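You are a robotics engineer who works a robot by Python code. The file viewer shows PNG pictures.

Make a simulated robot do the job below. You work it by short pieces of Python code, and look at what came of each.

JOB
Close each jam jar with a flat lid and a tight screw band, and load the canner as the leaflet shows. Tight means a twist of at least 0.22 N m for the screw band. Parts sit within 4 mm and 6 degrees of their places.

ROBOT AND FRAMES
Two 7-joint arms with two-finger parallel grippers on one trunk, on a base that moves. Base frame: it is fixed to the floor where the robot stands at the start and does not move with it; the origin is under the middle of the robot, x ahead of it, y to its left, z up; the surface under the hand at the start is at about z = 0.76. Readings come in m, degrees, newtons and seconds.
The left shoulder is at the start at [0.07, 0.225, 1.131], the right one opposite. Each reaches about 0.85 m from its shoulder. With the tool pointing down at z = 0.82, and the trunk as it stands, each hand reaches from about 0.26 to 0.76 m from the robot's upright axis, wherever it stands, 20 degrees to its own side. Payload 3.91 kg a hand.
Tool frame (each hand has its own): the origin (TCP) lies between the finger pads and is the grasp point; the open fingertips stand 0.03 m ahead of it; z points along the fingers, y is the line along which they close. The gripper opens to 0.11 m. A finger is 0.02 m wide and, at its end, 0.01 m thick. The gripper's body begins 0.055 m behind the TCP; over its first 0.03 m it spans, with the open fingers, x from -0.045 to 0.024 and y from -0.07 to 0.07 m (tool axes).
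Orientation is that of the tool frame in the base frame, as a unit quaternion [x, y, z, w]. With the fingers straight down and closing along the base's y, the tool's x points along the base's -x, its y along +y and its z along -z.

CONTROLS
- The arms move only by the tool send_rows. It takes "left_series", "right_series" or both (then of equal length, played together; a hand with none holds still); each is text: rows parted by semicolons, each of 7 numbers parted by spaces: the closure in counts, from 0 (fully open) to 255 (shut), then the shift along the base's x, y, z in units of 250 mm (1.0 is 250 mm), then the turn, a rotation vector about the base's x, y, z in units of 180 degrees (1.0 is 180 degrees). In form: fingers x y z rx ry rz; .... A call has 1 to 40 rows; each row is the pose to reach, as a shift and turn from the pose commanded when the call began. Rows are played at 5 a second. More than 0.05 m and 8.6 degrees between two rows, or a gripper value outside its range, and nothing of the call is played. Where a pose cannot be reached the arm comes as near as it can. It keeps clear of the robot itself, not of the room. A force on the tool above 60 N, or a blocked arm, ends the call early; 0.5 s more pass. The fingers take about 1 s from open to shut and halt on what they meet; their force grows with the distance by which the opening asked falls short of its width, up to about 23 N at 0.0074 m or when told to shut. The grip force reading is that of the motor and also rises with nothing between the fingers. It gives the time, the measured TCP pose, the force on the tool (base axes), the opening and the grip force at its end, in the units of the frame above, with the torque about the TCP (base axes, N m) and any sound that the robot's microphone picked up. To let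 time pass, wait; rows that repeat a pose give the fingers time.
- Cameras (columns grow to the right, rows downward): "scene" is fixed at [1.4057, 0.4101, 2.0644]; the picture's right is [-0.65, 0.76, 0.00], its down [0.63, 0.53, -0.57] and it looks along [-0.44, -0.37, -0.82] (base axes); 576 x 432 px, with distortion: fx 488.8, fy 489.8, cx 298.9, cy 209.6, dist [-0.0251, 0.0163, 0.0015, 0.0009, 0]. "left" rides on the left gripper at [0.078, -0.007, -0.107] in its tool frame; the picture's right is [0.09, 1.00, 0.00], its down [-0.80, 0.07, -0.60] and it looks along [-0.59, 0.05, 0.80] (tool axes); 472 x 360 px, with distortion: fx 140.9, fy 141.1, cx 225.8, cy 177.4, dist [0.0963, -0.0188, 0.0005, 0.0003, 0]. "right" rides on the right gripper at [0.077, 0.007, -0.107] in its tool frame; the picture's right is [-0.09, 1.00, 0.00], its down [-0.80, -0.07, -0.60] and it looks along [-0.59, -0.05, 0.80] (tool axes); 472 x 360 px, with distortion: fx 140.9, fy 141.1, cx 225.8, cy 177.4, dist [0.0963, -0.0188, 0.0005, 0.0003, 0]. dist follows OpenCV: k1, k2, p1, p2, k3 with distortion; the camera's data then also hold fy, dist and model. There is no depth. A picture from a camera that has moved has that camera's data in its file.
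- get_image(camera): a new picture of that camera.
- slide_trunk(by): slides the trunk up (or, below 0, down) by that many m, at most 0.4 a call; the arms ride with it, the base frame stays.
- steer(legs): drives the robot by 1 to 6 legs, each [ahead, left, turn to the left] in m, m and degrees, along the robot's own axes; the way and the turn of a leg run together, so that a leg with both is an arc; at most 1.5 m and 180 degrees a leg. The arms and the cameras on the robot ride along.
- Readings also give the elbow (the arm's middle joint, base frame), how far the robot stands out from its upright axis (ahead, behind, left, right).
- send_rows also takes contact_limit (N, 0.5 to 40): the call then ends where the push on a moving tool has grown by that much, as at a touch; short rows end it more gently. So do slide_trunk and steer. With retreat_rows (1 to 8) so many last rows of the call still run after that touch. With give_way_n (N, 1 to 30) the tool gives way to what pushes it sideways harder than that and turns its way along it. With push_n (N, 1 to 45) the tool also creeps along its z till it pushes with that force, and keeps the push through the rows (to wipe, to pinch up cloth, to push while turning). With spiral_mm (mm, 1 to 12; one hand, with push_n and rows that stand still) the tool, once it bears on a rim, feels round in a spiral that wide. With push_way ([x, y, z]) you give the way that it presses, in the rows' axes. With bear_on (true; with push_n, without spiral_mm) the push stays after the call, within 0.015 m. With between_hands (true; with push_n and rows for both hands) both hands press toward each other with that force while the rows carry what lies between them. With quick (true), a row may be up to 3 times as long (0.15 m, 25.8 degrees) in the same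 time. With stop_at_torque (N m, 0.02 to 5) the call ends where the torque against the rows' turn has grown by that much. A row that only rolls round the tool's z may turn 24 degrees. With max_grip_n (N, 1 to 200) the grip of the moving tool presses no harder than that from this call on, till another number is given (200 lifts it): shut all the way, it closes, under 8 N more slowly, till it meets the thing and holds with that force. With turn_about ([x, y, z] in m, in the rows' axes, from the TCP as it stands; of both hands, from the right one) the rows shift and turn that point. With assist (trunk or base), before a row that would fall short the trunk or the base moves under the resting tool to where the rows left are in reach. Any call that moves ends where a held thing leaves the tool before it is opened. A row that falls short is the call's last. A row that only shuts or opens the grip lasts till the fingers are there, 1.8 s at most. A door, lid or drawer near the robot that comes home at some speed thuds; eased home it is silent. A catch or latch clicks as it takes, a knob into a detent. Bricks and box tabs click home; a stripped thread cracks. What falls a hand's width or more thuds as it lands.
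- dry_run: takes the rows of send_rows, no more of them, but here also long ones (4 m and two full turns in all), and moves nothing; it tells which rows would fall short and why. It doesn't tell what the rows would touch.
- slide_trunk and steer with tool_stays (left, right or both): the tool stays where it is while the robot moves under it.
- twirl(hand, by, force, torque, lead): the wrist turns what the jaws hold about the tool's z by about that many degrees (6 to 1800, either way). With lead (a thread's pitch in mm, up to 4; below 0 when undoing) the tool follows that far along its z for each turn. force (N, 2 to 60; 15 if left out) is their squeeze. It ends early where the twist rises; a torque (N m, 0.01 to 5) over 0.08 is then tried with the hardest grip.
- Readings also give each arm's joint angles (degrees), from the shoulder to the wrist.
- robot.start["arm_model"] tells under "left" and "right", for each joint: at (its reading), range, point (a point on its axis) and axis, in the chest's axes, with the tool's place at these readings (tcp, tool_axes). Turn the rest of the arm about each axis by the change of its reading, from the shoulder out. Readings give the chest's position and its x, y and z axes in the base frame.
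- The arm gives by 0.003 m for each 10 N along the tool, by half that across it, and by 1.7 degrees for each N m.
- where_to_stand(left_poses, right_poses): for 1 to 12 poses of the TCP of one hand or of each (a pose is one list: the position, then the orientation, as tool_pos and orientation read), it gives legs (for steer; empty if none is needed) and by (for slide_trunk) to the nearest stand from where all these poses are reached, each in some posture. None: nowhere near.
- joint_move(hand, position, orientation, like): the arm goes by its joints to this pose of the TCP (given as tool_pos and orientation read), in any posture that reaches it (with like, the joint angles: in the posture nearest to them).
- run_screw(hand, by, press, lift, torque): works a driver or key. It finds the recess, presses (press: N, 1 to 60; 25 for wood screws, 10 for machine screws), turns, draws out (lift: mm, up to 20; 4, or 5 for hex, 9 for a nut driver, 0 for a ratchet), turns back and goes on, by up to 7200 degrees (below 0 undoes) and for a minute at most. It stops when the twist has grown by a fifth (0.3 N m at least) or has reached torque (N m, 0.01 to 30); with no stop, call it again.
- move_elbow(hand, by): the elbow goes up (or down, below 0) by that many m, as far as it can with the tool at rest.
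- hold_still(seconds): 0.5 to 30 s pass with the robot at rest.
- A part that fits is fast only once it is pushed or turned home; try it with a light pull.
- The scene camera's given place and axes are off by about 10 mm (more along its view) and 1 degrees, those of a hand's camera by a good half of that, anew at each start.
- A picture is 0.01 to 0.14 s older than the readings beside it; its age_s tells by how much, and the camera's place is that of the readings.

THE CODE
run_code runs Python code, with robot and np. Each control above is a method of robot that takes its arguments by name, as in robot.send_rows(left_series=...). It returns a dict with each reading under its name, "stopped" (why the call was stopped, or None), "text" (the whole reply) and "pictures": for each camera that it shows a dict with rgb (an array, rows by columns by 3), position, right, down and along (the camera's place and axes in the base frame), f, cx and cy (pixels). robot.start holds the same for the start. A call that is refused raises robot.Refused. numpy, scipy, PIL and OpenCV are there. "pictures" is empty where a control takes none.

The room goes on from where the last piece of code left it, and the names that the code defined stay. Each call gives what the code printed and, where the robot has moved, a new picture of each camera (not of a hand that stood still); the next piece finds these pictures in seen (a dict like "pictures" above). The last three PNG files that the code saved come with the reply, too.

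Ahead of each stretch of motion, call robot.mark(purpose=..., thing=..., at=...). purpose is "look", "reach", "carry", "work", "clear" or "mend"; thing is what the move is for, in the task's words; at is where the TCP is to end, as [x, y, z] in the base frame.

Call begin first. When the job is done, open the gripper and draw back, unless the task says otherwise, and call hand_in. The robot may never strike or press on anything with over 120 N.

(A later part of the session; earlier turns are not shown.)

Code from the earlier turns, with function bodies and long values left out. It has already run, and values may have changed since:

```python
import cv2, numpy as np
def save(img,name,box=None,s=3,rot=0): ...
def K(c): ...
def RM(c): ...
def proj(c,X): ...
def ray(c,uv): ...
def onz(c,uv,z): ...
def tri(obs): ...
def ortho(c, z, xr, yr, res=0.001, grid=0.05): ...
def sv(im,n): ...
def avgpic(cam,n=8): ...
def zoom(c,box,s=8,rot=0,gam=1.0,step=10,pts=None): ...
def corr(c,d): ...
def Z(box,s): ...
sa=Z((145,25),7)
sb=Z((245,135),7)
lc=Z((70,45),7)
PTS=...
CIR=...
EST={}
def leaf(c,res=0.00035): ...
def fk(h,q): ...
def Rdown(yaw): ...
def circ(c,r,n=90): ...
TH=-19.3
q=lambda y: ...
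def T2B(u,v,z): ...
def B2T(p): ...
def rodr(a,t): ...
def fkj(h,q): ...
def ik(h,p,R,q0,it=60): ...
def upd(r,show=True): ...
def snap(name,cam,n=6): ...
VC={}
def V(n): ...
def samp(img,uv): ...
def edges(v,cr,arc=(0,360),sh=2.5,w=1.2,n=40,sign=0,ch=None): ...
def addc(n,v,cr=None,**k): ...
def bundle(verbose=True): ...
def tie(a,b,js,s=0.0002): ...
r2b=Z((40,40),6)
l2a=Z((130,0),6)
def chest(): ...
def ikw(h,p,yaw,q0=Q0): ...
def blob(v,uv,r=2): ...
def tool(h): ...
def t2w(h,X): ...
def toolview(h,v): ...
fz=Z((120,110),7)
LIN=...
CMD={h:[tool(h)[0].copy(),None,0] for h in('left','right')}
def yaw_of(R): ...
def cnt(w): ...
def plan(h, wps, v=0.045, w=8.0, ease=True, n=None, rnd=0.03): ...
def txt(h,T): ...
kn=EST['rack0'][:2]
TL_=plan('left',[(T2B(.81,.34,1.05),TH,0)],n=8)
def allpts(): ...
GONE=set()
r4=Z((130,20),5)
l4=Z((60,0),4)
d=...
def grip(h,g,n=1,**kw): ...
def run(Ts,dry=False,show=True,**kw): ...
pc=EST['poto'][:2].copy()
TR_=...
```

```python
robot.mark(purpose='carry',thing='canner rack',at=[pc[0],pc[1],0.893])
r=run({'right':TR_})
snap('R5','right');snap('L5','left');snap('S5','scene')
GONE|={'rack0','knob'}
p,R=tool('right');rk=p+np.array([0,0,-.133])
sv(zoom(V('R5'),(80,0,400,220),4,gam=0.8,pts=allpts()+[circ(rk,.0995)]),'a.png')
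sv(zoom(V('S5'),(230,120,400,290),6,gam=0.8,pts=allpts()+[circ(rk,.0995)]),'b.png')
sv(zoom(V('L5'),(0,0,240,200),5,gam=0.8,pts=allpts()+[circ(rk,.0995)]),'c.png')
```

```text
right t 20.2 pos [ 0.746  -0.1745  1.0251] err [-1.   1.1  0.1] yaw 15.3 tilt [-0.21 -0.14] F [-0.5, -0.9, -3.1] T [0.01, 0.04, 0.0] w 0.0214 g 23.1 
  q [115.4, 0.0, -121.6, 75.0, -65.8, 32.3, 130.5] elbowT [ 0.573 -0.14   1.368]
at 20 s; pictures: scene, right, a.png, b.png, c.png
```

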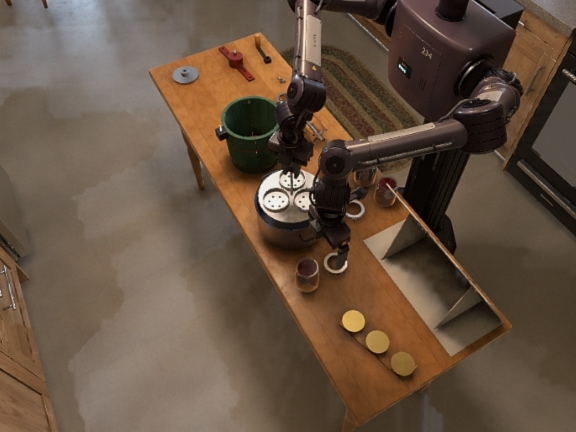

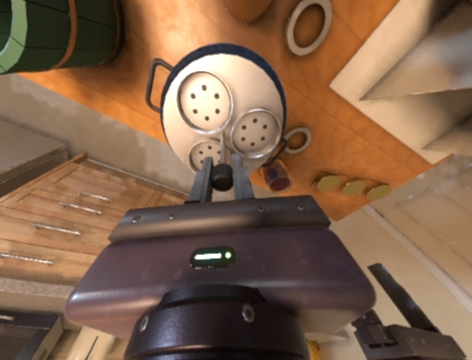

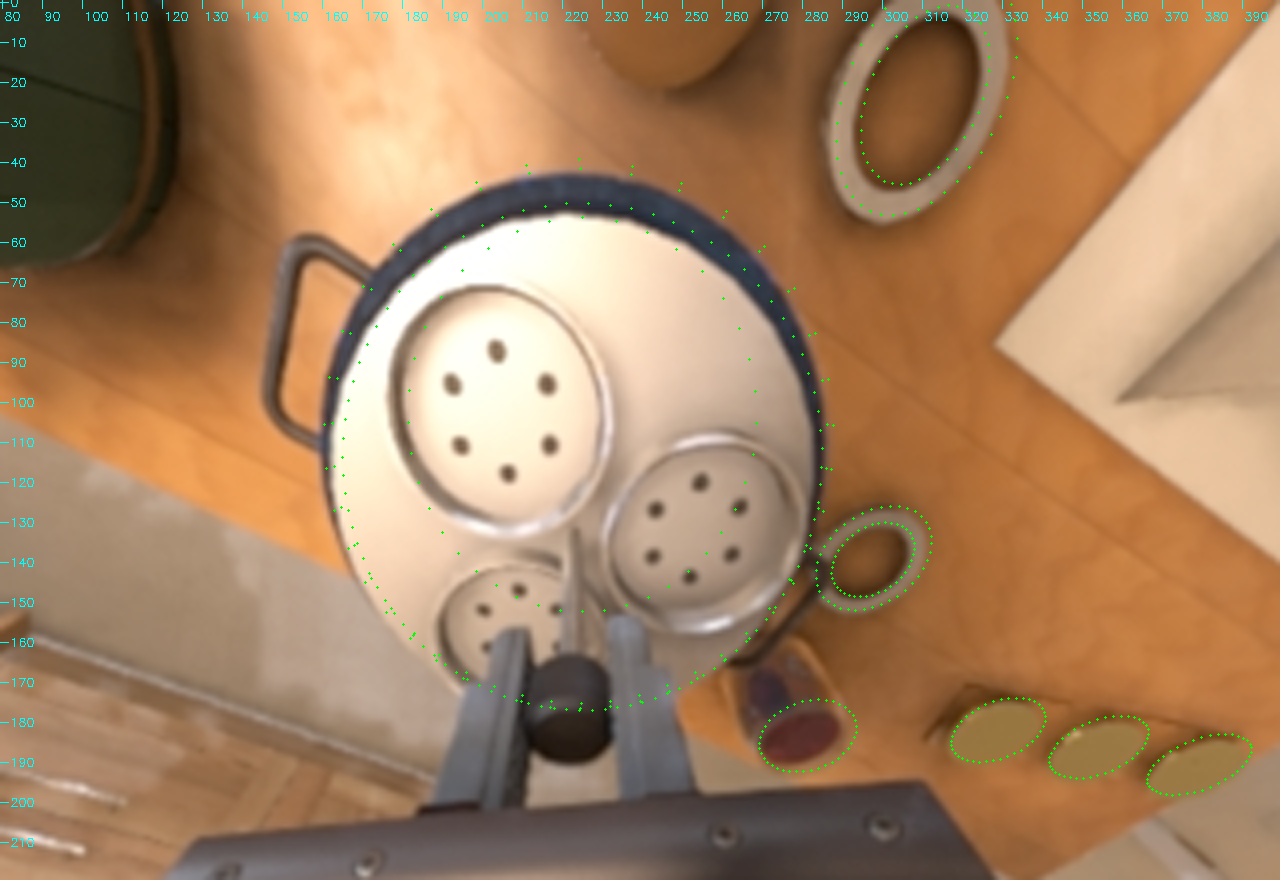

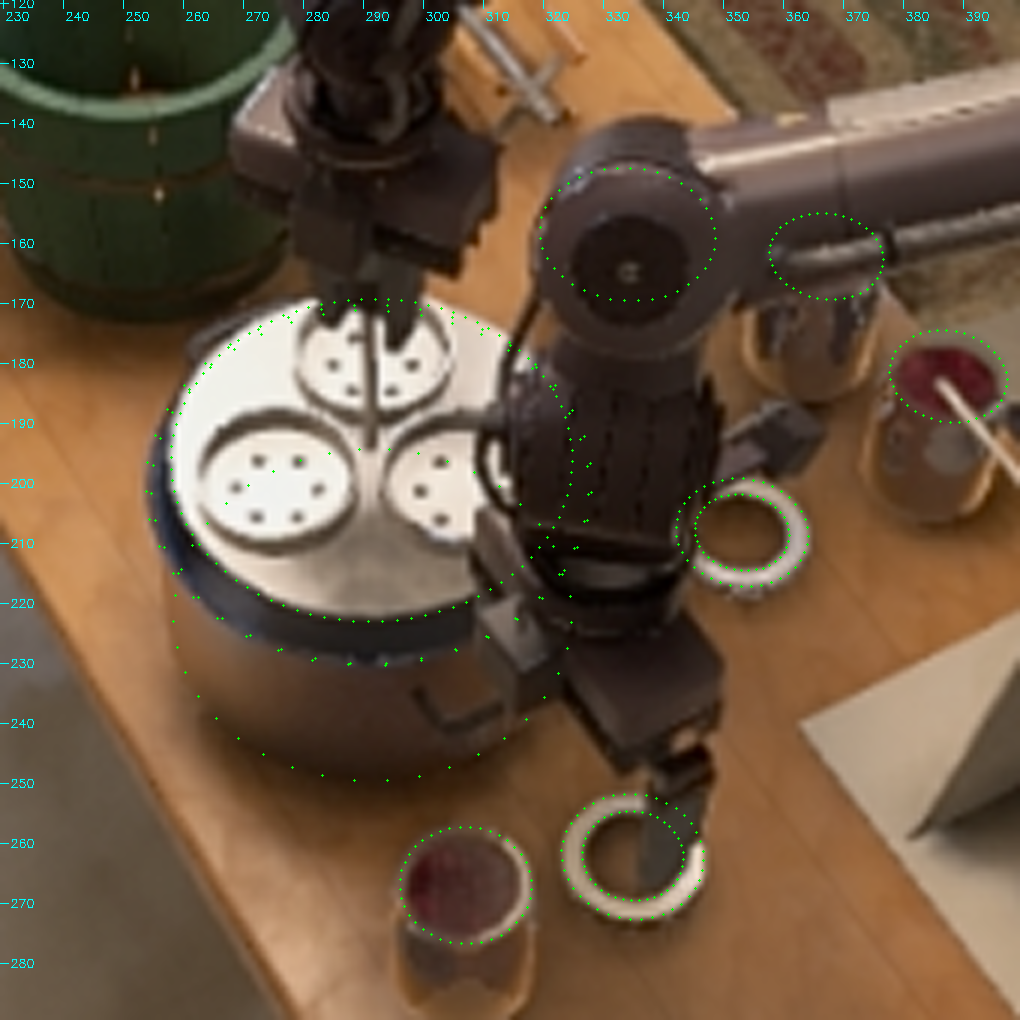

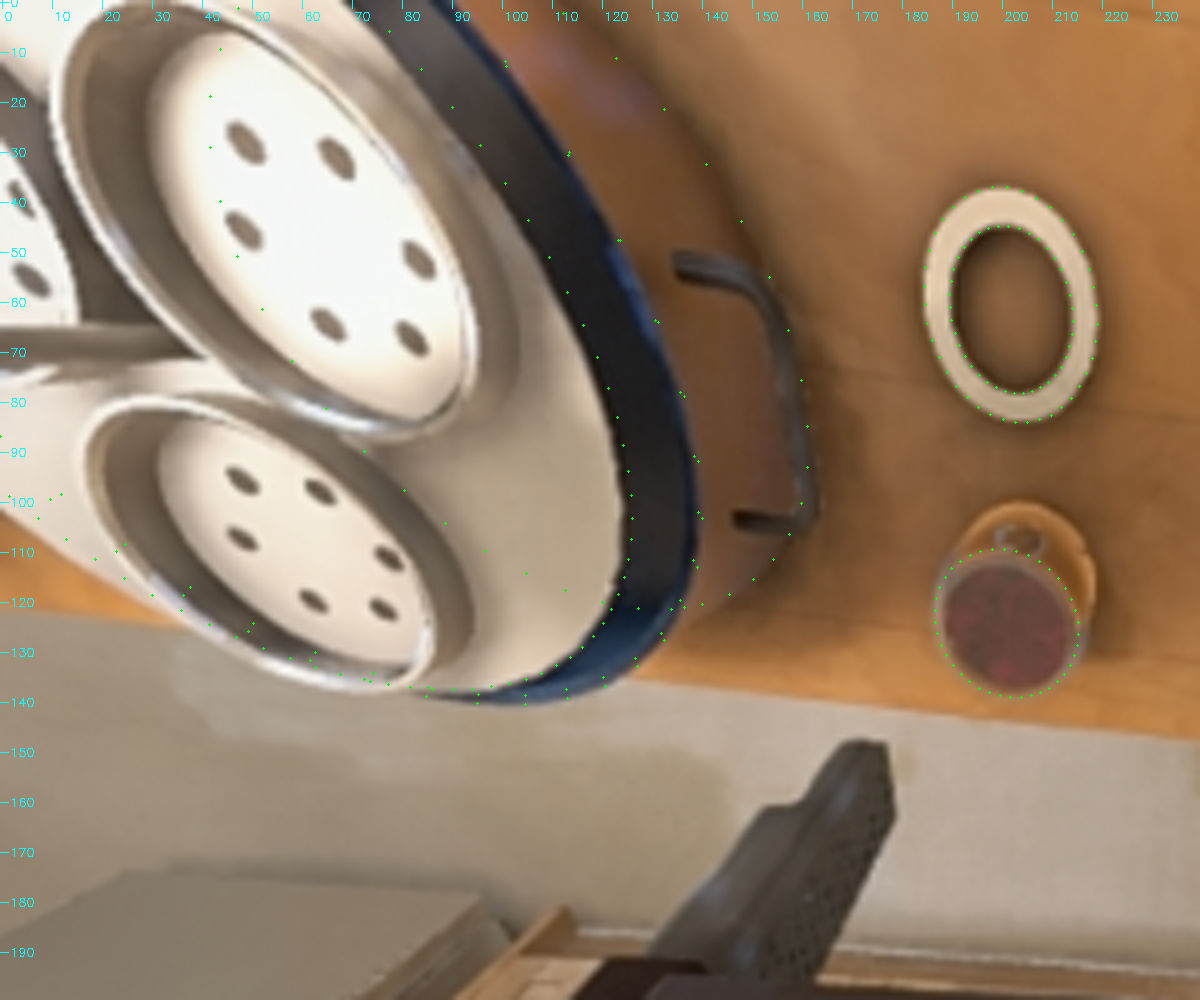

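```python
r5=Z((80,0),4)
addc('poto','R5',arc=(130,260),ch=(1,0,0),sh=2.5,w=1.5);addc('poto','L5',arc=(20,140),ch=(1,0,0),sh=2)
for b in('band1','band2'):
    addc(b,'R5',ch=(0,0,-1));addc(b+'i','R5',ch=(0,0,1))
addc('band2','L5',ch=(0,0,-1));addc('band2i','L5',ch=(0,0,1))
PTS['lb'].append(('R5',r5((994,344))))
addc('rack1','R5',np.r_[rk,.0995],arc=(100,300),ch=(0,0,-1),sh=2.5,w=1.5);addc('rack1','L5',arc=(20,140),ch=(-1,0,0));addc('rack1','S5',arc=(-100,70),ch=(-1,0,0))
for n in('lid1','lid2','lid3'):
    CIR[n][1][:]=[o for o in CIR[n][1] if o[0] not in('R2',)]
bundle(['rack1','poto','pot','potb','band1','band2','jar3','jar1','jar2','lid1'])
print(tool('right')[0], EST['rack1'][:2]-EST['poto'][:2])
for v in VC: print(v,np.round(VC[v][:3]*1000,1),np.round(np.degrees(VC[v][3:]),2))
zz=EST['rack1'][2]+.001
hR=onz(V('R5'),r5((497,351),(547,384),(550,445),(508,473),(460,445),(452,384)),zz).mean(0);hL=onz(V('R5'),r5((700,482),(740,506),(732,554),(690,577),(653,556),(656,509)),zz).mean(0)
print(np.degrees(np.arctan2(*(hL-hR)[1::-1]))-90)
hh=onz(V('R5'),r5((292,262),(269,395)),.853);print(np.degrees(np.arctan2(*(hh[1]-hh[0])[1::-1])))
```

```text
scene [-2.4 -5.   9.6] [ 0.02  0.13 -0.29] sd [2.3 2.5 2.3] [0.08 0.08 0.07]
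left [-2.3  0.1 -3.7] [-0.62  0.34  0.04] sd [0.6 0.8 1.8] [0.1  0.09 0.08]
right [ 3.3 -1.7 -9.5] [-0.08 -0.39  1.09] sd [0.6 0.8 1.9] [0.09 0.07 0.07]
band1 [ 0.5878 -0.0498  0.7689  0.0355] sd [1.  0.6 1.8 0.1] {'S0': 0.15, 'L0': 0.19, 'L1': 0.24, 'L2': 0.2, 'R5': 0.17}
jar1 [ 0.482  -0.0016  0.8424  0.0309] sd [1.1 0.7 1.9 0.2] {'S0': 0.24, 'L0': 0.31}
jar2 [ 0.4564 -0.0992  0.8424  0.0308] sd [1.1 0.8 1.9 0.2] {'S0': 0.41, 'L0': 0.52}
pot [ 0.7475 -0.1756  0.8703  0.1097] sd [1.  0.7 1.9 0.3] {'S0': 0.32, 'L0': 0.48}
band2 [0.7825 0.0273 0.7689 0.0354] sd [1.1 0.6 1.8 0.1] {'S0': 0.15, 'L2': 0.2, 'R2': 0.45, 'L4': 0.16, 'R5': 0.22, 'L5': 0.17}
lid1 [0.8987 0.1811 0.7767 0.032 ] sd [1.2 0.8 1.9 0.2] {'L4': 0.52, 'L2': 0.54, 'S0': 0.29}
potb [ 0.7488 -0.1744  0.7561  0.1061] sd [1.2 0.7 2.6 0.7] {'L2': 0.49, 'R2': 0.47}
poto [ 0.748  -0.1759  0.8727  0.1115] sd [1.  0.5 1.8 0.2] {'L2': 0.26, 'R2': 0.3, 'S0': 0.3, 'L0': 0.19, 'L4': 0.11, 'R5': 0.16, 'L5': 0.33}
jar3 [ 0.8804 -0.0016  0.8423  0.0309] sd [1.1 0.8 1.9 0.2] {'S0': 0.39, 'L4': 0.64, 'L2': 0.6}
rack1 [ 0.7472 -0.176   0.8953  0.0994] sd [1.  0.6 1.8 0.2] {'R5': 0.18, 'L5': 0.17, 'S5': 0.16}
[ 0.746  -0.1745  1.0251] [-0.00079519 -0.00009446]
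L0 [-0.5  0.1  0.2] [-0.04 -0.03 -0.01]
L2 [-0.4  0.7 -0.9] [ 0.01 -0.05  0.16]
R0 [-0.1  0.1 -0.3] [-0.04 -0.03 -0.05]
R2 [0.5 0.2 0.1] [0.04 0.06 0.08]
L1 [-0.1  0.2  0.1] [-0.08 -0.04 -0.04]
R1 [0.2 0.1 0.1] [-0.06  0.09 -0.01]
R3 [-0.6 -0.5  0.1] [ 0.09 -0.12 -0.02]
TL [ 0.6 -0.3 -0.4] [ 0.03  0.06 -0.02]
TR [-0.9  0.4  0.3] [-0.04 -0.08 -0.02]
L4 [ 0.2 -0.6  0.4] [ 0.08  0.06 -0.09]
R4 [0.1 0.5 0.1] [-0.07 -0.   -0.01]
L5 [ 0.2 -0.2  0.5] [-0.04  0.01  0.  ]
R5 [ 0.8 -0.8 -0.6] [0.07 0.06 0.09]
-20.132562047325095
-20.175347640984544
at 20 s; pictures: none, as the robot has not moved
```

```python
xy=CMD['right'][0][:2]+[.0007,0]
run({'right':plan('right',[([*xy,0.905],TH+34.5,None)],v=.03)})
r=run({'right':plan('right',[([*xy,0.886],None,None)],v=.0025,ease=False)},contact_limit=4)
snap('R6','right')
sv(zoom(V('R6'),(60,0,400,220),4,gam=0.7,pts=allpts()),'a.png')
```

```text
right t 22.1 pos [ 0.747  -0.1746  0.9065] err [-0.7  1.   1.5] yaw 15.3 tilt [-0.21 -0.14] F [-0.2, 0.6, -2.5] T [0.01, 0.02, 0.01] w 0.0214 g 23.1 
  q [101.6, -2.8, -126.9, 69.9, -57.8, 23.1, 131.2] elbowT [ 0.597 -0.125  1.3  ]
right t 24.2 pos [ 0.7476 -0.1746  0.8925] err [-0.1  1.   6.5] yaw 15.3 tilt [-0.21 -0.14] F [-0.7, -0.1, -1.8] T [0.03, -0.01, 0.03] w 0.0214 g 22.8 
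  q [99.8, -3.2, -127.3, 68.6, -57.3, 22.2, 130.7] elbowT [ 0.596 -0.122  1.289]
  >> stopped in row 8 (right hand): the force on the tool changed by as much as was asked; the commanded pose now lies on the row's line, as far along as the tool got ["stopped in row 8 (right hand): the force on the tool changed by as much as was asked; the commanded pose now lies on the row's line, as far along as the tool got"]
at 24 s; pictures: scene, right, a.png
```

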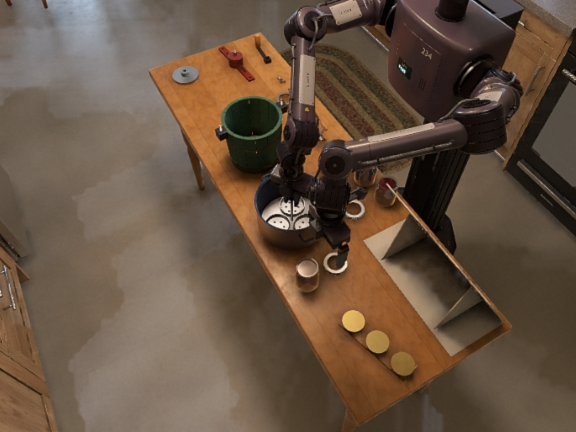

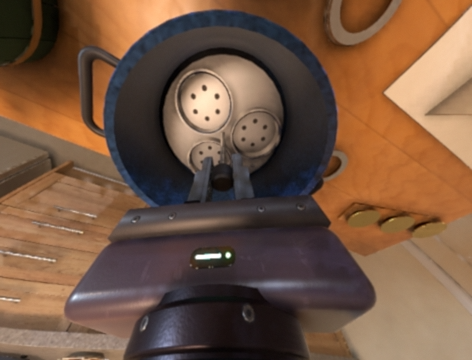

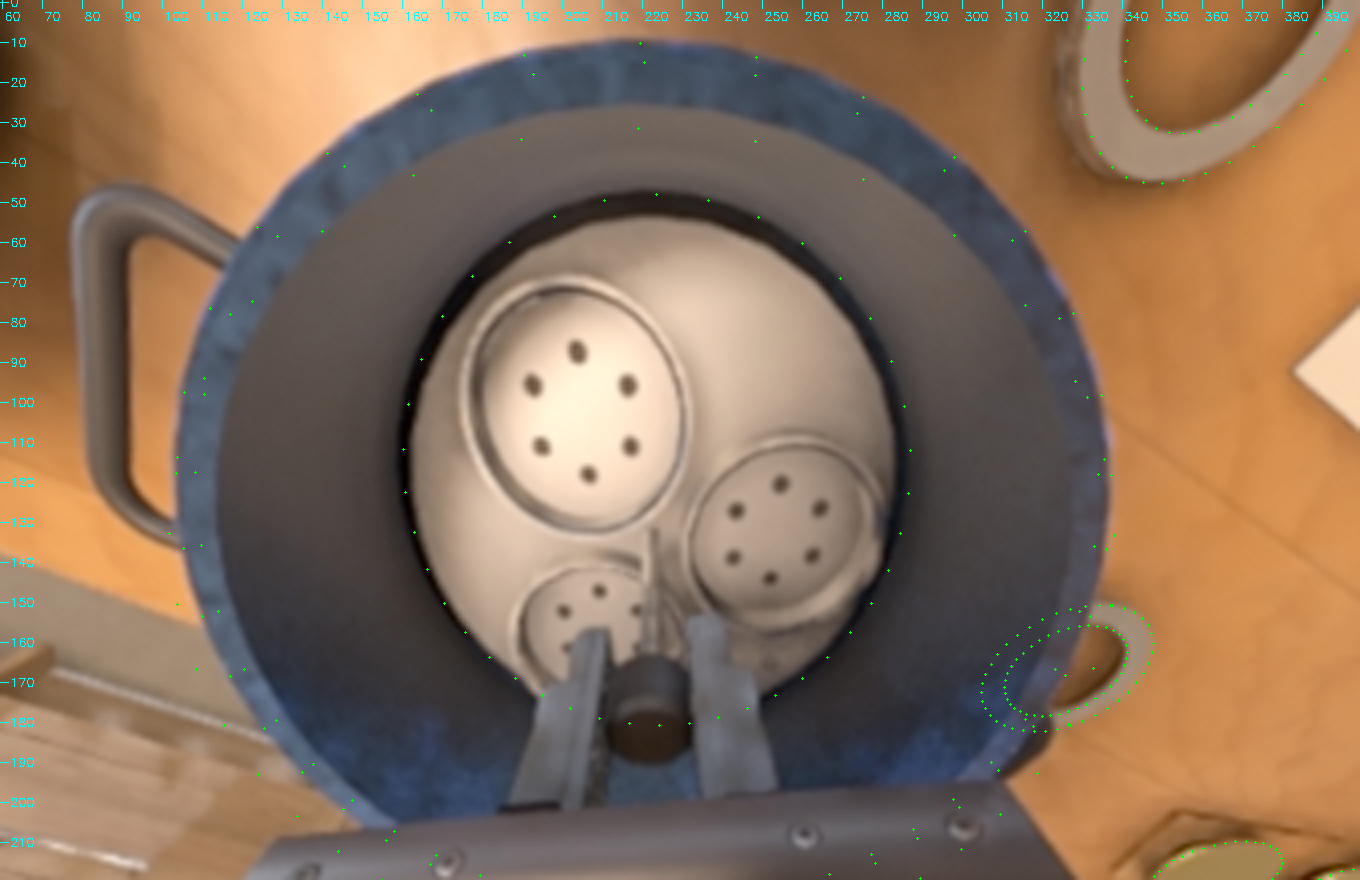

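```python
GONE|={'rack1','pot'}
r6=Z((60,0),4)
addc('poto','R6',arc=(100,255),ch=(1,0,0),sh=1.5,w=1.5)
addc('poti','R6',np.r_[EST['poto'][:3],.106],arc=(110,280),ch=(-1,0,0),sh=1,w=3);tie('poti','poto',(0,1,2))
addc('rack','R6',np.r_[EST['rack1'][:2],.762,.0995],arc=(90,310),ch=(-1,-1,-1),sh=2)
addc('band1','R6',arc=(-80,40),ch=(0,0,-1),sh=1.5);addc('band1i','R6',arc=(-80,60),ch=(0,0,1),sh=1.5)
PTS['lb'].append(('R6',r6((1291,371))))
tie('rack','rack0',(3,));LIN.append(([('rack',2,1),('rack0',2,-1)],.0035,.001))
bundle(['rack','poto','poti','jar1','jar2','jar3','band1'])
zz=EST['rack'][2]+.001
hR=onz(V('R6'),r6((577,352),(628,385),(631,446),(589,474),(541,446),(533,385)),zz).mean(0);hL=onz(V('R6'),r6((781,484),(820,508),(812,555),(770,578),(734,558),(737,510)),zz).mean(0)
RA=np.degrees(np.arctan2(*(hL-hR)[1::-1]))-90;print(RA,hR,hL,np.linalg.norm(hL-hR))
SEAT={k:EST['rack'][:2]+.052*np.array([np.cos(np.radians(RA+a)),np.sin(np.radians(RA+a))]) for k,a in(('F',0),('L',120),('R',-120))};print(SEAT)
j2=EST['jar2'][:2];j3=EST['jar3'][:2];p=CMD['right'][0]
o=np.array([np.r_[p,CMD['right'][1],cnt(.045)]]);g0=CMD['right'][2];CMD['right'][2]=cnt(.045)
TR_=np.vstack([o,plan('right',[([p[0],p[1],.975],None,cnt(.06)),([j2[0]+.01,j2[1],.975],TH+60,cnt(.09)),([*j2,.93],None,None)])]);CMD['right'][2]=g0
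TL_=np.vstack([np.r_[CMD['left'][0],CMD['left'][1],0],plan('left',[([*j3,.97],TH,cnt(.10)),([*j3,.93],None,cnt(.09))],n=len(TR_)-1)])
if run({'right':TR_,'left':TL_},dry=True):
    robot.mark(purpose='reach',thing='jam jars',at=[j2[0],j2[1],0.842])
    run({'right':TR_,'left':TL_})
    snap('R7','right');snap('L7','left')
    sv(zoom(V('R7'),(120,20,360,210),6,gam=0.8,pts=allpts()),'a.png')
    sv(zoom(V('L7'),(120,20,360,210),6,gam=0.8,pts=allpts()),'b.png')
```

```text
scene [-2.1 -5.   9.9] [ 0.03  0.12 -0.29] sd [2.3 2.4 2.3] [0.08 0.08 0.07]
left [-2.3  0.1 -3.5] [-0.6   0.33  0.01] sd [0.6 0.8 1.8] [0.09 0.08 0.08]
right [ 3.3 -1.5 -9.4] [-0.05 -0.39  1.1 ] sd [0.6 0.8 1.8] [0.08 0.07 0.07]
band1 [ 0.5876 -0.05    0.7687  0.0354] sd [1.  0.6 1.8 0.1] {'S0': 0.15, 'L0': 0.19, 'L1': 0.25, 'L2': 0.24, 'R5': 0.17, 'R6': 0.15}
jar1 [ 0.4818 -0.0018  0.8422  0.0309] sd [1.  0.7 1.9 0.2] {'S0': 0.24, 'L0': 0.31}
jar2 [ 0.4563 -0.0994  0.8422  0.0308] sd [1.  0.8 1.9 0.2] {'S0': 0.41, 'L0': 0.52}
poto [ 0.748  -0.176   0.8727  0.1115] sd [0.9 0.5 1.8 0.2] {'L2': 0.25, 'R2': 0.3, 'S0': 0.31, 'L0': 0.19, 'L4': 0.11, 'R5': 0.17, 'L5': 0.33, 'R6': 0.18}
jar3 [ 0.8803 -0.0017  0.8422  0.0309] sd [1.1 0.7 1.9 0.2] {'S0': 0.39, 'L4': 0.65, 'L2': 0.61}
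poti [ 0.7479 -0.176   0.8726  0.105 ] sd [1.  0.5 1.8 0.3] {'R6': 0.25}
rack [ 0.7481 -0.1754  0.7611  0.0995] sd [1.  0.6 1.9 0.3] {'R6': 0.19}
-20.231190979011146 [ 0.7073685  -0.20883234  0.76209559] [ 0.73852631 -0.12428994  0.76209559] 0.09010119693913651
{'F': array([ 0.79685742, -0.19334294]), 'L': array([ 0.73924257, -0.12411485]), 'R': array([ 0.70809671, -0.20862482])}
12 rows: every row is in reach
right t 28.2 pos [ 0.4566 -0.0993  0.9299] err [ 0.3  0.1 -0.1] yaw 40.3 tilt [ 0.08 -0.22] F [0.1, 0.3, 0.1] T [-0.03, -0.01, -0.01] w 0.0895 g 0.1 
  q [108.9, 3.2, -114.9, 132.3, -60.2, -1.2, 155.0] elbowT [ 0.585 -0.154  1.339]
left t 28.2 pos [ 0.8798 -0.      0.9321] err [-0.5  1.7  2.1] yaw -19.1 tilt [-0.23  0.04] F [-0.7, 0.2, 0.4] T [0.0, -0.01, 0.0] w 0.09 g 0.2 
  q [102.4, 23.4, -127.3, 65.8, -64.5, 23.2, 133.9] elbowT [0.573 0.397 1.296]
at 28 s; pictures: scene, right, left, a.png, b.png
```

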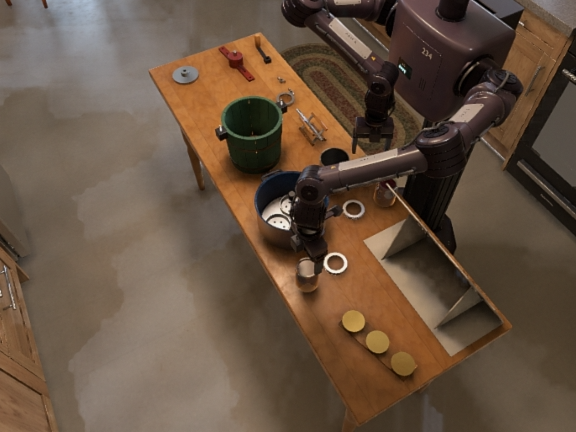

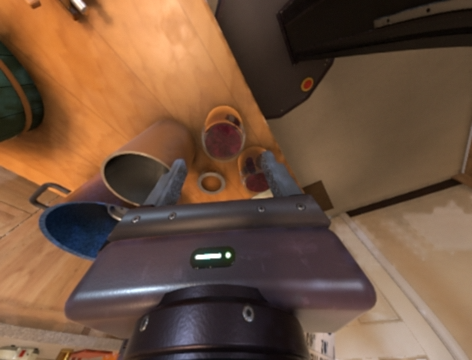

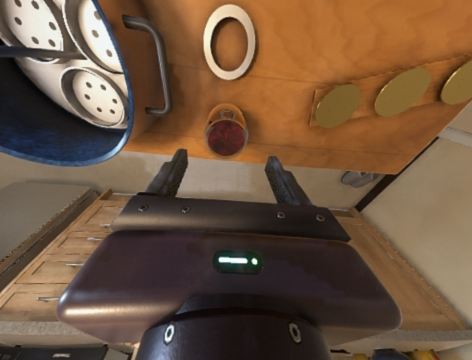

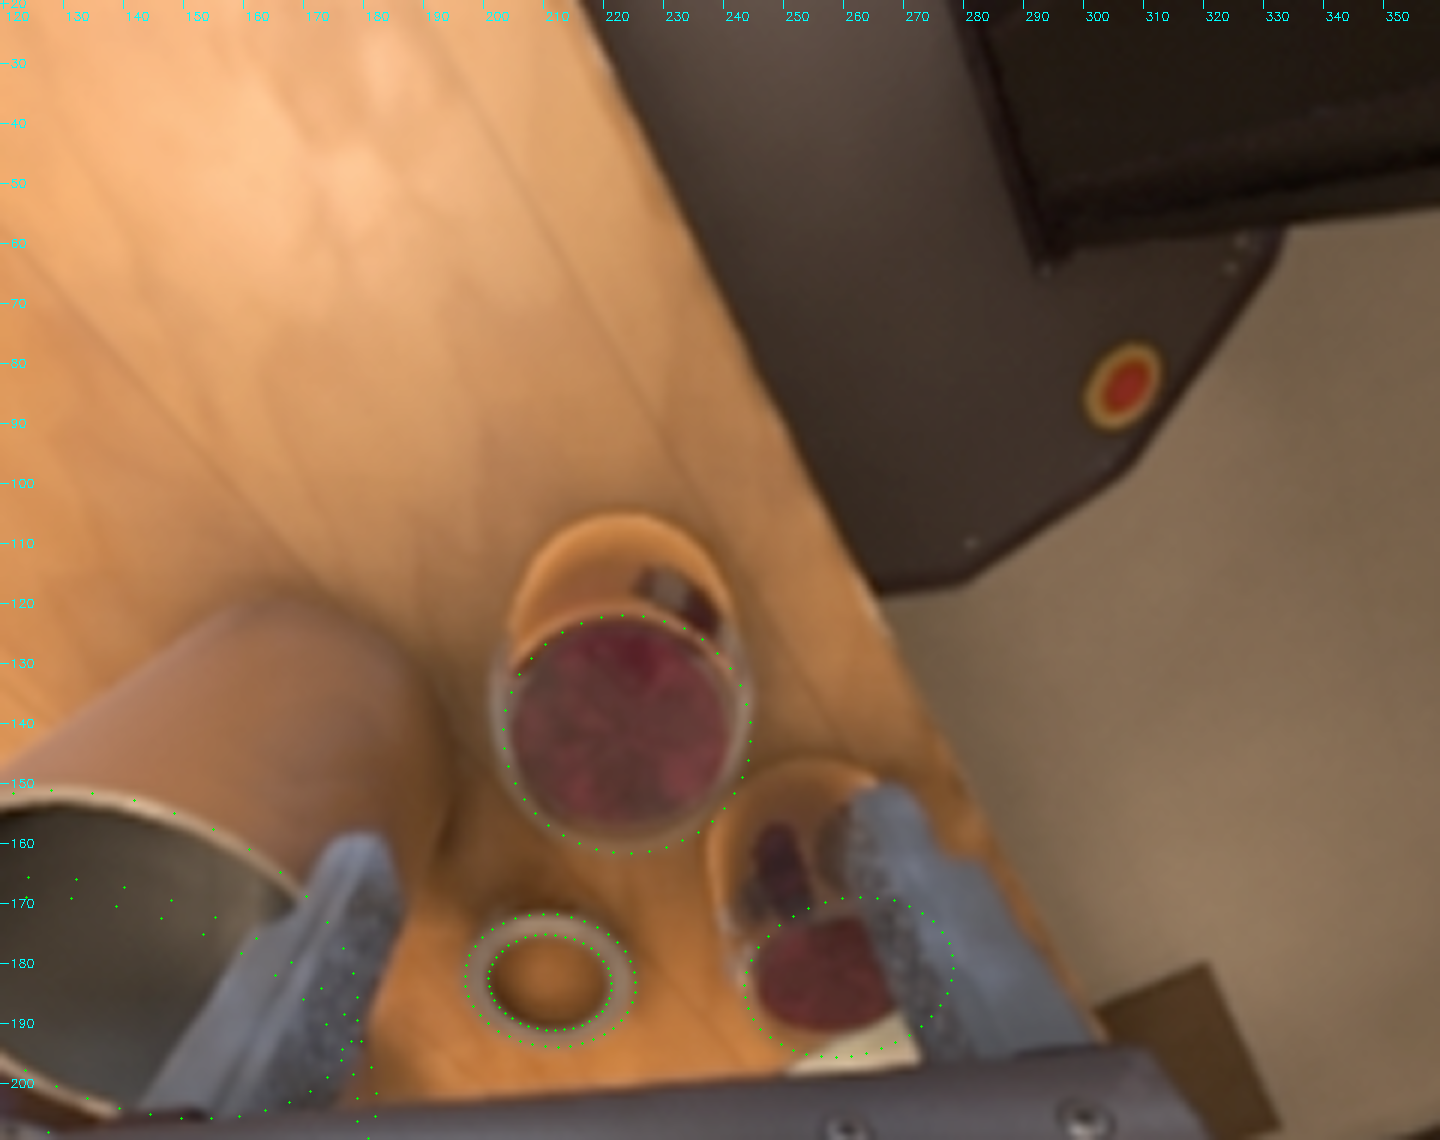

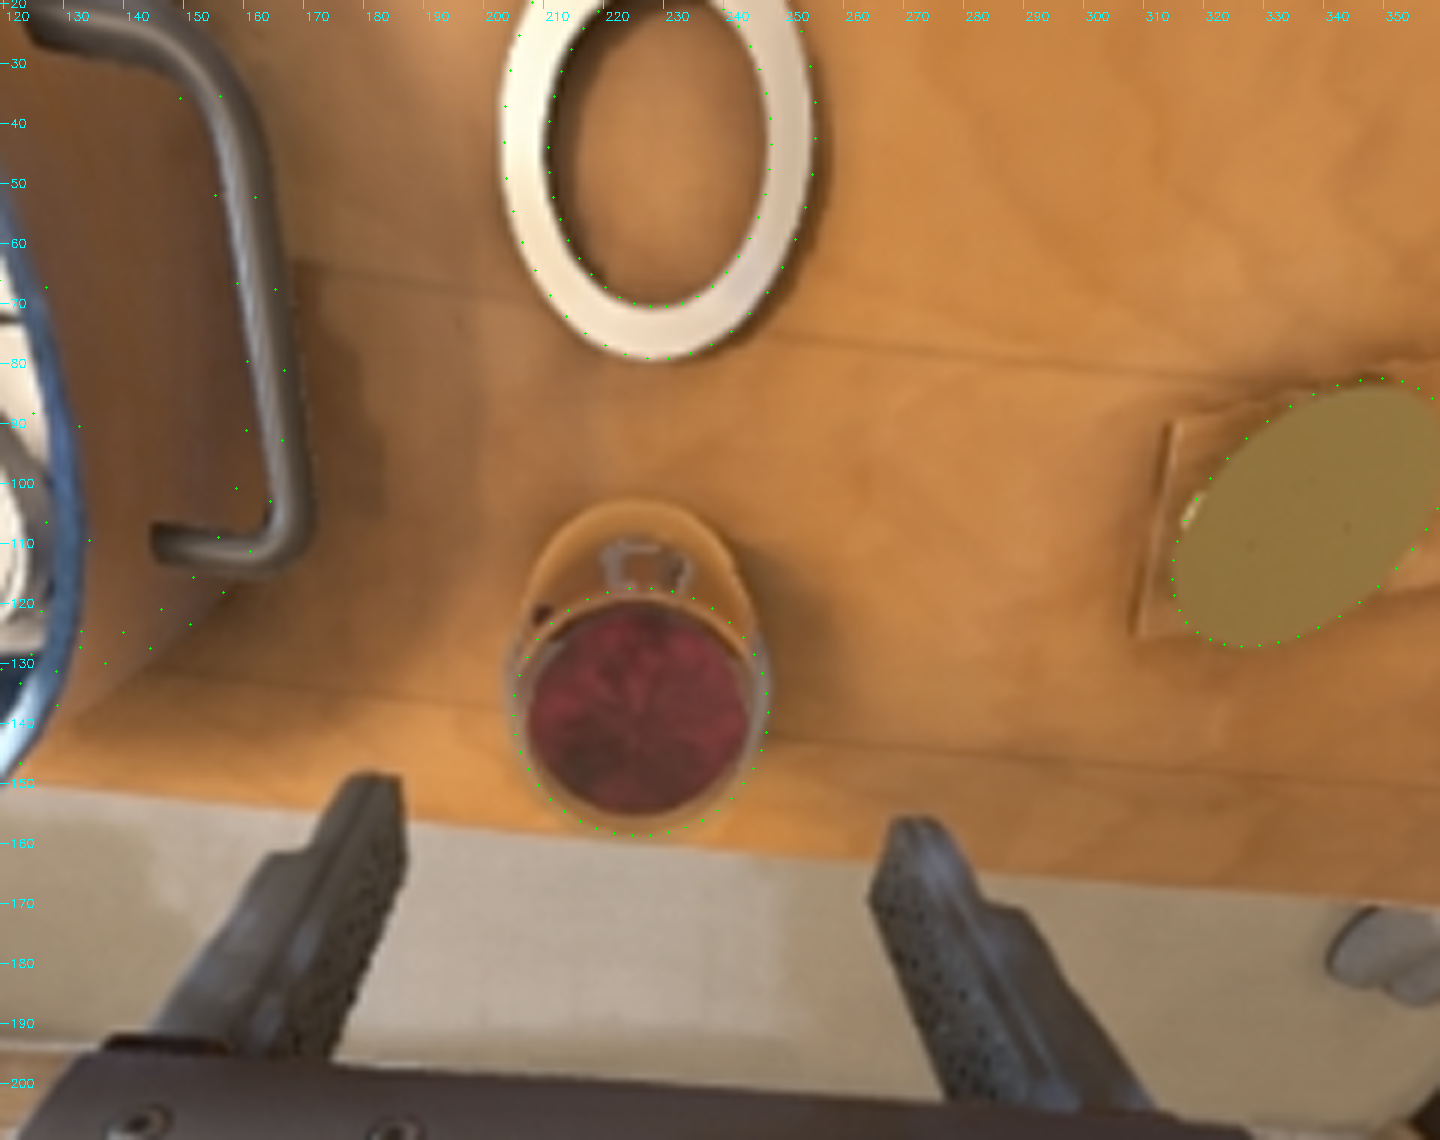

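```python
def addjam(n,v,half=105,**k):
    c=V(v);d=EST[n][:2]-c['position'][:2];a=np.degrees(np.arctan2(d[1],d[0]));addc(n,v,arc=(a-half,a+half),ch=(0,1,0),**k)
for b in '123':
    EST['jam'+b]=np.r_[EST['jar'+b][:2],.836,.0275];tie('jam'+b,'jar'+b,(0,1))
    if b!='1': tie('jam1','jam'+b,(2,3))
for v in('L7','L4','L2'): addjam('jam3',v,sh=1.5)
for v in('R7','R2','R0','S0'): addjam('jam2',v,sh=2)
for v in('R1','R0','S0'): addjam('jam1',v,sh=2)
addc('band2','L7',ch=(0,0,-1));addc('band2i','L7',ch=(0,0,1));addc('band1','R7',ch=(0,0,-1));addc('band1i','R7',ch=(0,0,1))
for n in('lid1','lid2','lid3'):
    for v in('L7','L4','L2'): addc(n,v,ch=(1,-1.3,0),sh=1.5)
bundle(['rack','poto','jam1','jam2','jam3','jar1','jar2','jar3','lid1','lid2','lid3','band2'])
hp=lambda s,a0:np.array([[*(SEAT[s]+.0205*np.array([np.cos(a),np.sin(a)])),.762] for a in np.radians(np.arange(6)*60+a0)])
sv(zoom(V('L7'),(0,0,180,170),6,gam=0.8,pts=[hp(s,RA+30) for s in SEAT]+[circ(EST['poto'][:3],.1115)]),'a.png')
sv(zoom(V('L7'),(292,40,472,150),8,gam=0.8,pts=allpts()),'b.png')
sv(zoom(V('R6'),(320,185,472,250),9,gam=0.8,pts=allpts()),'c.png')
```

```text
scene [-1.  -5.7 11.5] [ 0.04  0.09 -0.25] sd [2.1 2.3 1.9] [0.08 0.08 0.06]
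left [-1.5  0.6 -4.5] [-0.5   0.2  -0.04] sd [0.6 0.8 1.6] [0.09 0.07 0.07]
right [  4.   -1.8 -10.7] [-0.06 -0.43  1.08] sd [0.5 0.8 1.6] [0.08 0.06 0.06]
jar1 [ 0.4806 -0.0026  0.842   0.0309] sd [0.8 0.6 1.7 0.2] {'S0': 0.22, 'L0': 0.43}
jar2 [ 0.4564 -0.1004  0.842   0.0308] sd [0.8 0.5 1.7 0.2] {'S0': 0.45, 'L0': 0.74}
band2 [0.7814 0.0268 0.7694 0.0354] sd [0.9 0.5 1.7 0.1] {'S0': 0.15, 'L2': 0.22, 'R2': 0.46, 'L4': 0.12, 'R5': 0.22, 'L5': 0.16, 'L7': 0.14}
lid1 [0.8977 0.1796 0.779  0.0314] sd [1.  0.6 1.7 0.1] {'S0': 0.14, 'L7': 0.27, 'L4': 0.36, 'L2': 0.33}
lid2 [0.903  0.2645 0.7791 0.0314] sd [1.  0.7 1.7 0.1] {'S0': 0.14, 'L7': 0.27, 'L4': 0.26, 'L2': 0.16}
lid3 [0.9082 0.3495 0.7789 0.0314] sd [1.1 0.8 1.7 0.1] {'S0': 0.21, 'L7': 0.33, 'L4': 0.19, 'L2': 0.16}
poto [ 0.7471 -0.1761  0.8736  0.1115] sd [0.8 0.5 1.6 0.2] {'L2': 0.25, 'R2': 0.29, 'S0': 0.29, 'L0': 0.19, 'L4': 0.12, 'R5': 0.17, 'L5': 0.34, 'R6': 0.18}
jar3 [ 0.88   -0.0023  0.842   0.0309] sd [0.9 0.6 1.7 0.2] {'S0': 0.5, 'L4': 0.71, 'L2': 0.59}
rack [ 0.7473 -0.1756  0.762   0.0995] sd [0.8 0.5 1.8 0.3] {'R6': 0.19}
jam3 [ 0.8802 -0.0023  0.8386  0.0278] sd [0.9 0.6 1.7 0.2] {'L7': 0.58, 'L4': 0.57, 'L2': 0.24}
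jam2 [ 0.4565 -0.1005  0.8385  0.0276] sd [0.8 0.5 1.7 0.2] {'R7': 0.4, 'R2': 0.72, 'R0': 0.59, 'S0': 0.44}
jam1 [ 0.4806 -0.0026  0.8386  0.0276] sd [0.8 0.6 1.7 0.2] {'R1': 0.2, 'R0': 0.38, 'S0': 0.47}
at 28 s; pictures: a.png, b.png, c.png
```

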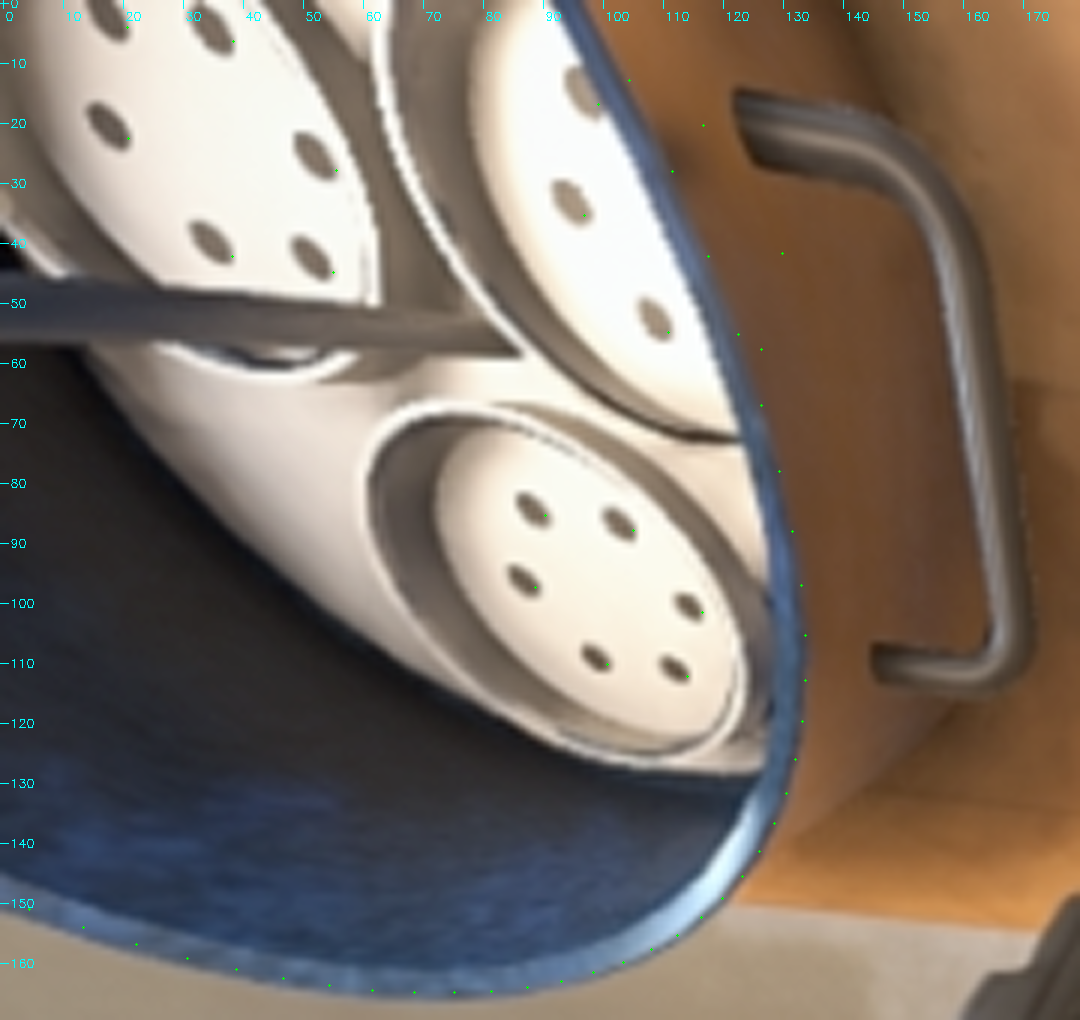

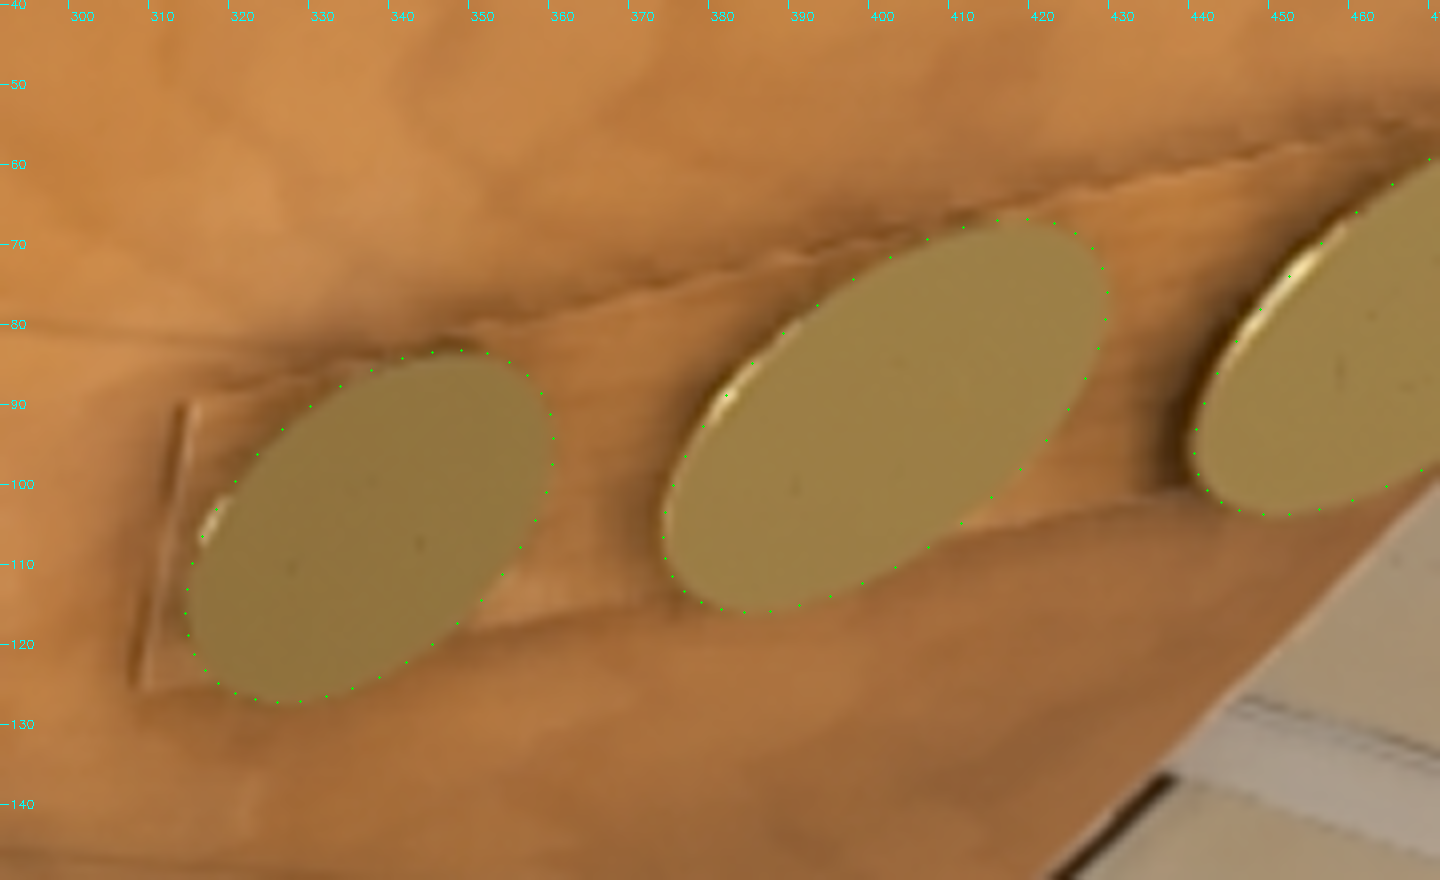

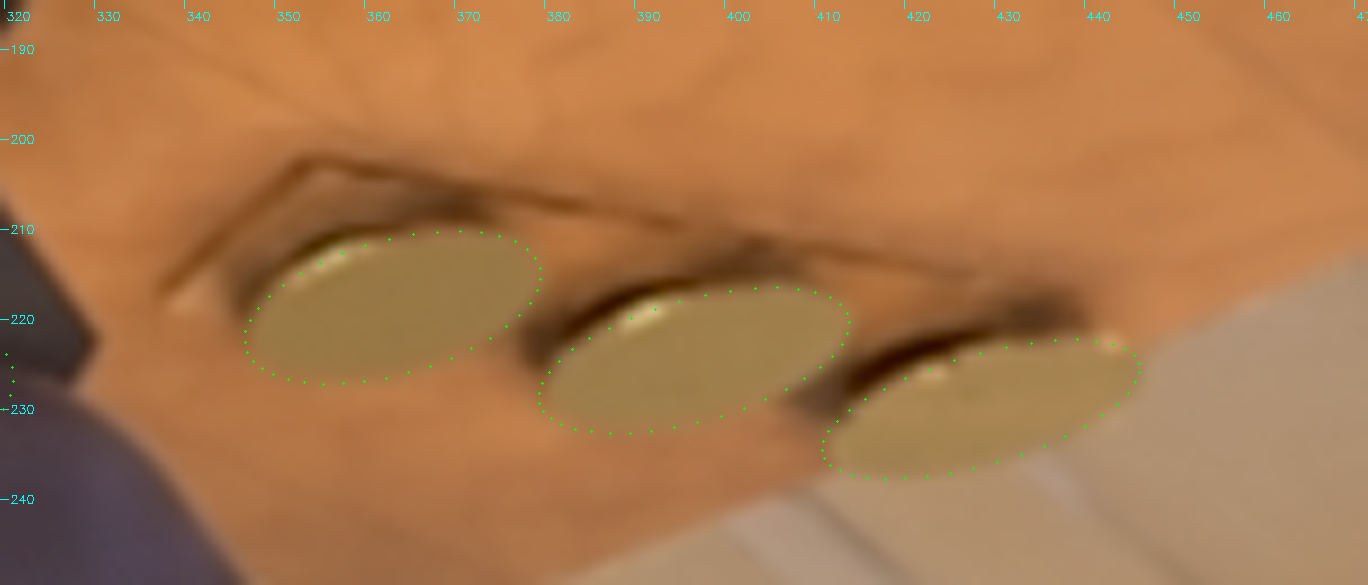

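```python
l7=Z((0,0),6)
a6={'R':[(577,352),(628,385),(631,446),(589,474),(541,446),(533,385)],'L':[(781,484),(820,508),(812,555),(770,578),(734,558),(737,510)],'F':[(599,591),(564,611)]}
a7={'R':[(107,125),(314,156),(311,258),(211,242)],'L':[(572,202),(656,319)],'F':[(532,510),(620,523),(688,605),(674,669),(596,658),(523,580)]}
HN={}
for s in SEAT:
    H6=hp(s,RA+30)
    for v,f,l in(('R6',r6,a6[s]),('L7',l7,a7[s])):
        for p in l:
            i=np.linalg.norm(H6-onz(V(v),f(p),.764),axis=1).argmin();n='g%s%d'%(s,i);PTS.setdefault(n,[]).append((v,f(p)));EST[n]=H6[i];HN[n]=H6[i]
for n in list(HN)[1:]: tie(list(HN)[0],n,(2,))
tie(list(HN)[0],'rack',(2,),.001)
addc('poto','L7',arc=(-30,110),ch=(1,0,-1),sh=1.5)
for n in('lid1','lid2','lid3'): addc(n,'R6',ch=(1,-1.3,0),sh=1)
bundle(['rack','poto','jar1','jar2','jar3','lid1',list(HN)[0]])
A=np.array([HN[n][:2] for n in HN]);B=np.array([EST[n][:2] for n in HN]);a0=A.mean(0);b0=B.mean(0)
za=(A-a0)@[1,1j];zb=(B-b0)@[1,1j];ang=np.angle((zb*za.conj()).sum());print(np.degrees(ang),b0-a0)
for s in SEAT:
    z=((SEAT[s]-a0)@[1,1j])*np.exp(1j*ang);SEAT[s]=b0+[z.real,z.imag]
RA+=np.degrees(ang);print(SEAT,RA)
j2=EST['jar2'][:2].copy();j3=EST['jar3'][:2].copy()
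TR_=plan('right',[([*j2,.89],TH+110,cnt(.086)),([*j2,.842],TH+115,None)])
TL_=plan('left',[([j3[0],j3[1]-.001,.841],TH,cnt(.086))],n=len(TR_))
if run({'right':TR_,'left':TL_},dry=True):
    run({'right':TR_,'left':TL_})
    snap('R8','right');snap('L8','left')
    sv(zoom(V('R8'),(120,60,340,210),6,gam=0.8,pts=[circ(EST['jar2'][:3],.031),circ([*j2,.754],.033),circ(tool('right')[0],.002)]),'a.png')
    sv(zoom(V('L8'),(120,60,340,210),6,gam=0.8,pts=[circ(EST['jar3'][:3],.031),circ([*j3,.754],.033),circ(tool('left')[0],.002)]),'b.png')
```

```text
scene [-1.2 -5.9 11. ] [ 0.04  0.09 -0.26] sd [2.1 2.2 1.9] [0.07 0.08 0.06]
left [-1.7  0.1 -4.6] [-0.59  0.25 -0.06] sd [0.5 0.8 1.6] [0.08 0.07 0.07]
right [  4.   -1.4 -11. ] [-0.05 -0.45  1.11] sd [0.5 0.8 1.6] [0.07 0.06 0.06]
gF3 [ 0.7753 -0.1974  0.7633] sd [0.9 0.6 1.7] {'R6': 0.08, 'L7': 0.06}
jar1 [ 0.4808 -0.0025  0.8425  0.0309] sd [0.8 0.6 1.7 0.2] {'S0': 0.22, 'L0': 0.41}
jar2 [ 0.4566 -0.1003  0.8425  0.0308] sd [0.8 0.5 1.7 0.2] {'S0': 0.45, 'L0': 0.73}
lid1 [0.8976 0.1796 0.7789 0.0314] sd [0.9 0.6 1.7 0.1] {'S0': 0.14, 'L7': 0.26, 'L4': 0.36, 'L2': 0.31, 'R6': 0.37}
poto [ 0.7473 -0.1761  0.874   0.1116] sd [0.8 0.5 1.6 0.1] {'L2': 0.27, 'R2': 0.27, 'S0': 0.28, 'L0': 0.2, 'L4': 0.14, 'R5': 0.16, 'L5': 0.32, 'R6': 0.19, 'L7': 0.22}
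jar3 [ 0.8799 -0.0022  0.8424  0.0309] sd [0.9 0.6 1.7 0.2] {'S0': 0.48, 'L4': 0.71, 'L2': 0.6}
rack [ 0.7472 -0.1757  0.7626  0.0995] sd [0.8 0.5 1.8 0.2] {'R6': 0.18}
-0.023635984067270455 [-0.00173969 -0.00042485]
{'F': array([ 0.79511031, -0.19378791]), 'L': array([ 0.73752402, -0.12453606]), 'R': array([ 0.7063433 , -0.20903318])} -20.254826963078415
10 rows: every row is in reach
right t 30.7 pos [ 0.4556 -0.1007  0.841 ] err [-1.  -0.4 -1. ] yaw 95.7 tilt [ 0.01 -0.16] F [-0.7, 0.4, 0.1] T [0.0, -0.03, 0.02] w 0.0865 g 0.0 
  q [102.6, -6.3, -131.3, 123.2, -47.0, -10.7, 95.7] elbowT [ 0.593 -0.108  1.304]
left t 30.7 pos [ 0.8806 -0.0006  0.8412] err [0.7 2.6 0.2] yaw -19.1 tilt [-0.45  0.08] F [0.1, -0.2, 0.3] T [-0.01, -0.01, 0.02] w 0.087 g 0.0 
  q [89.0, 20.6, -123.8, 55.9, -60.3, 17.7, 130.2] elbowT [0.583 0.385 1.236]
at 31 s; pictures: scene, right, left, a.png, b.png
```

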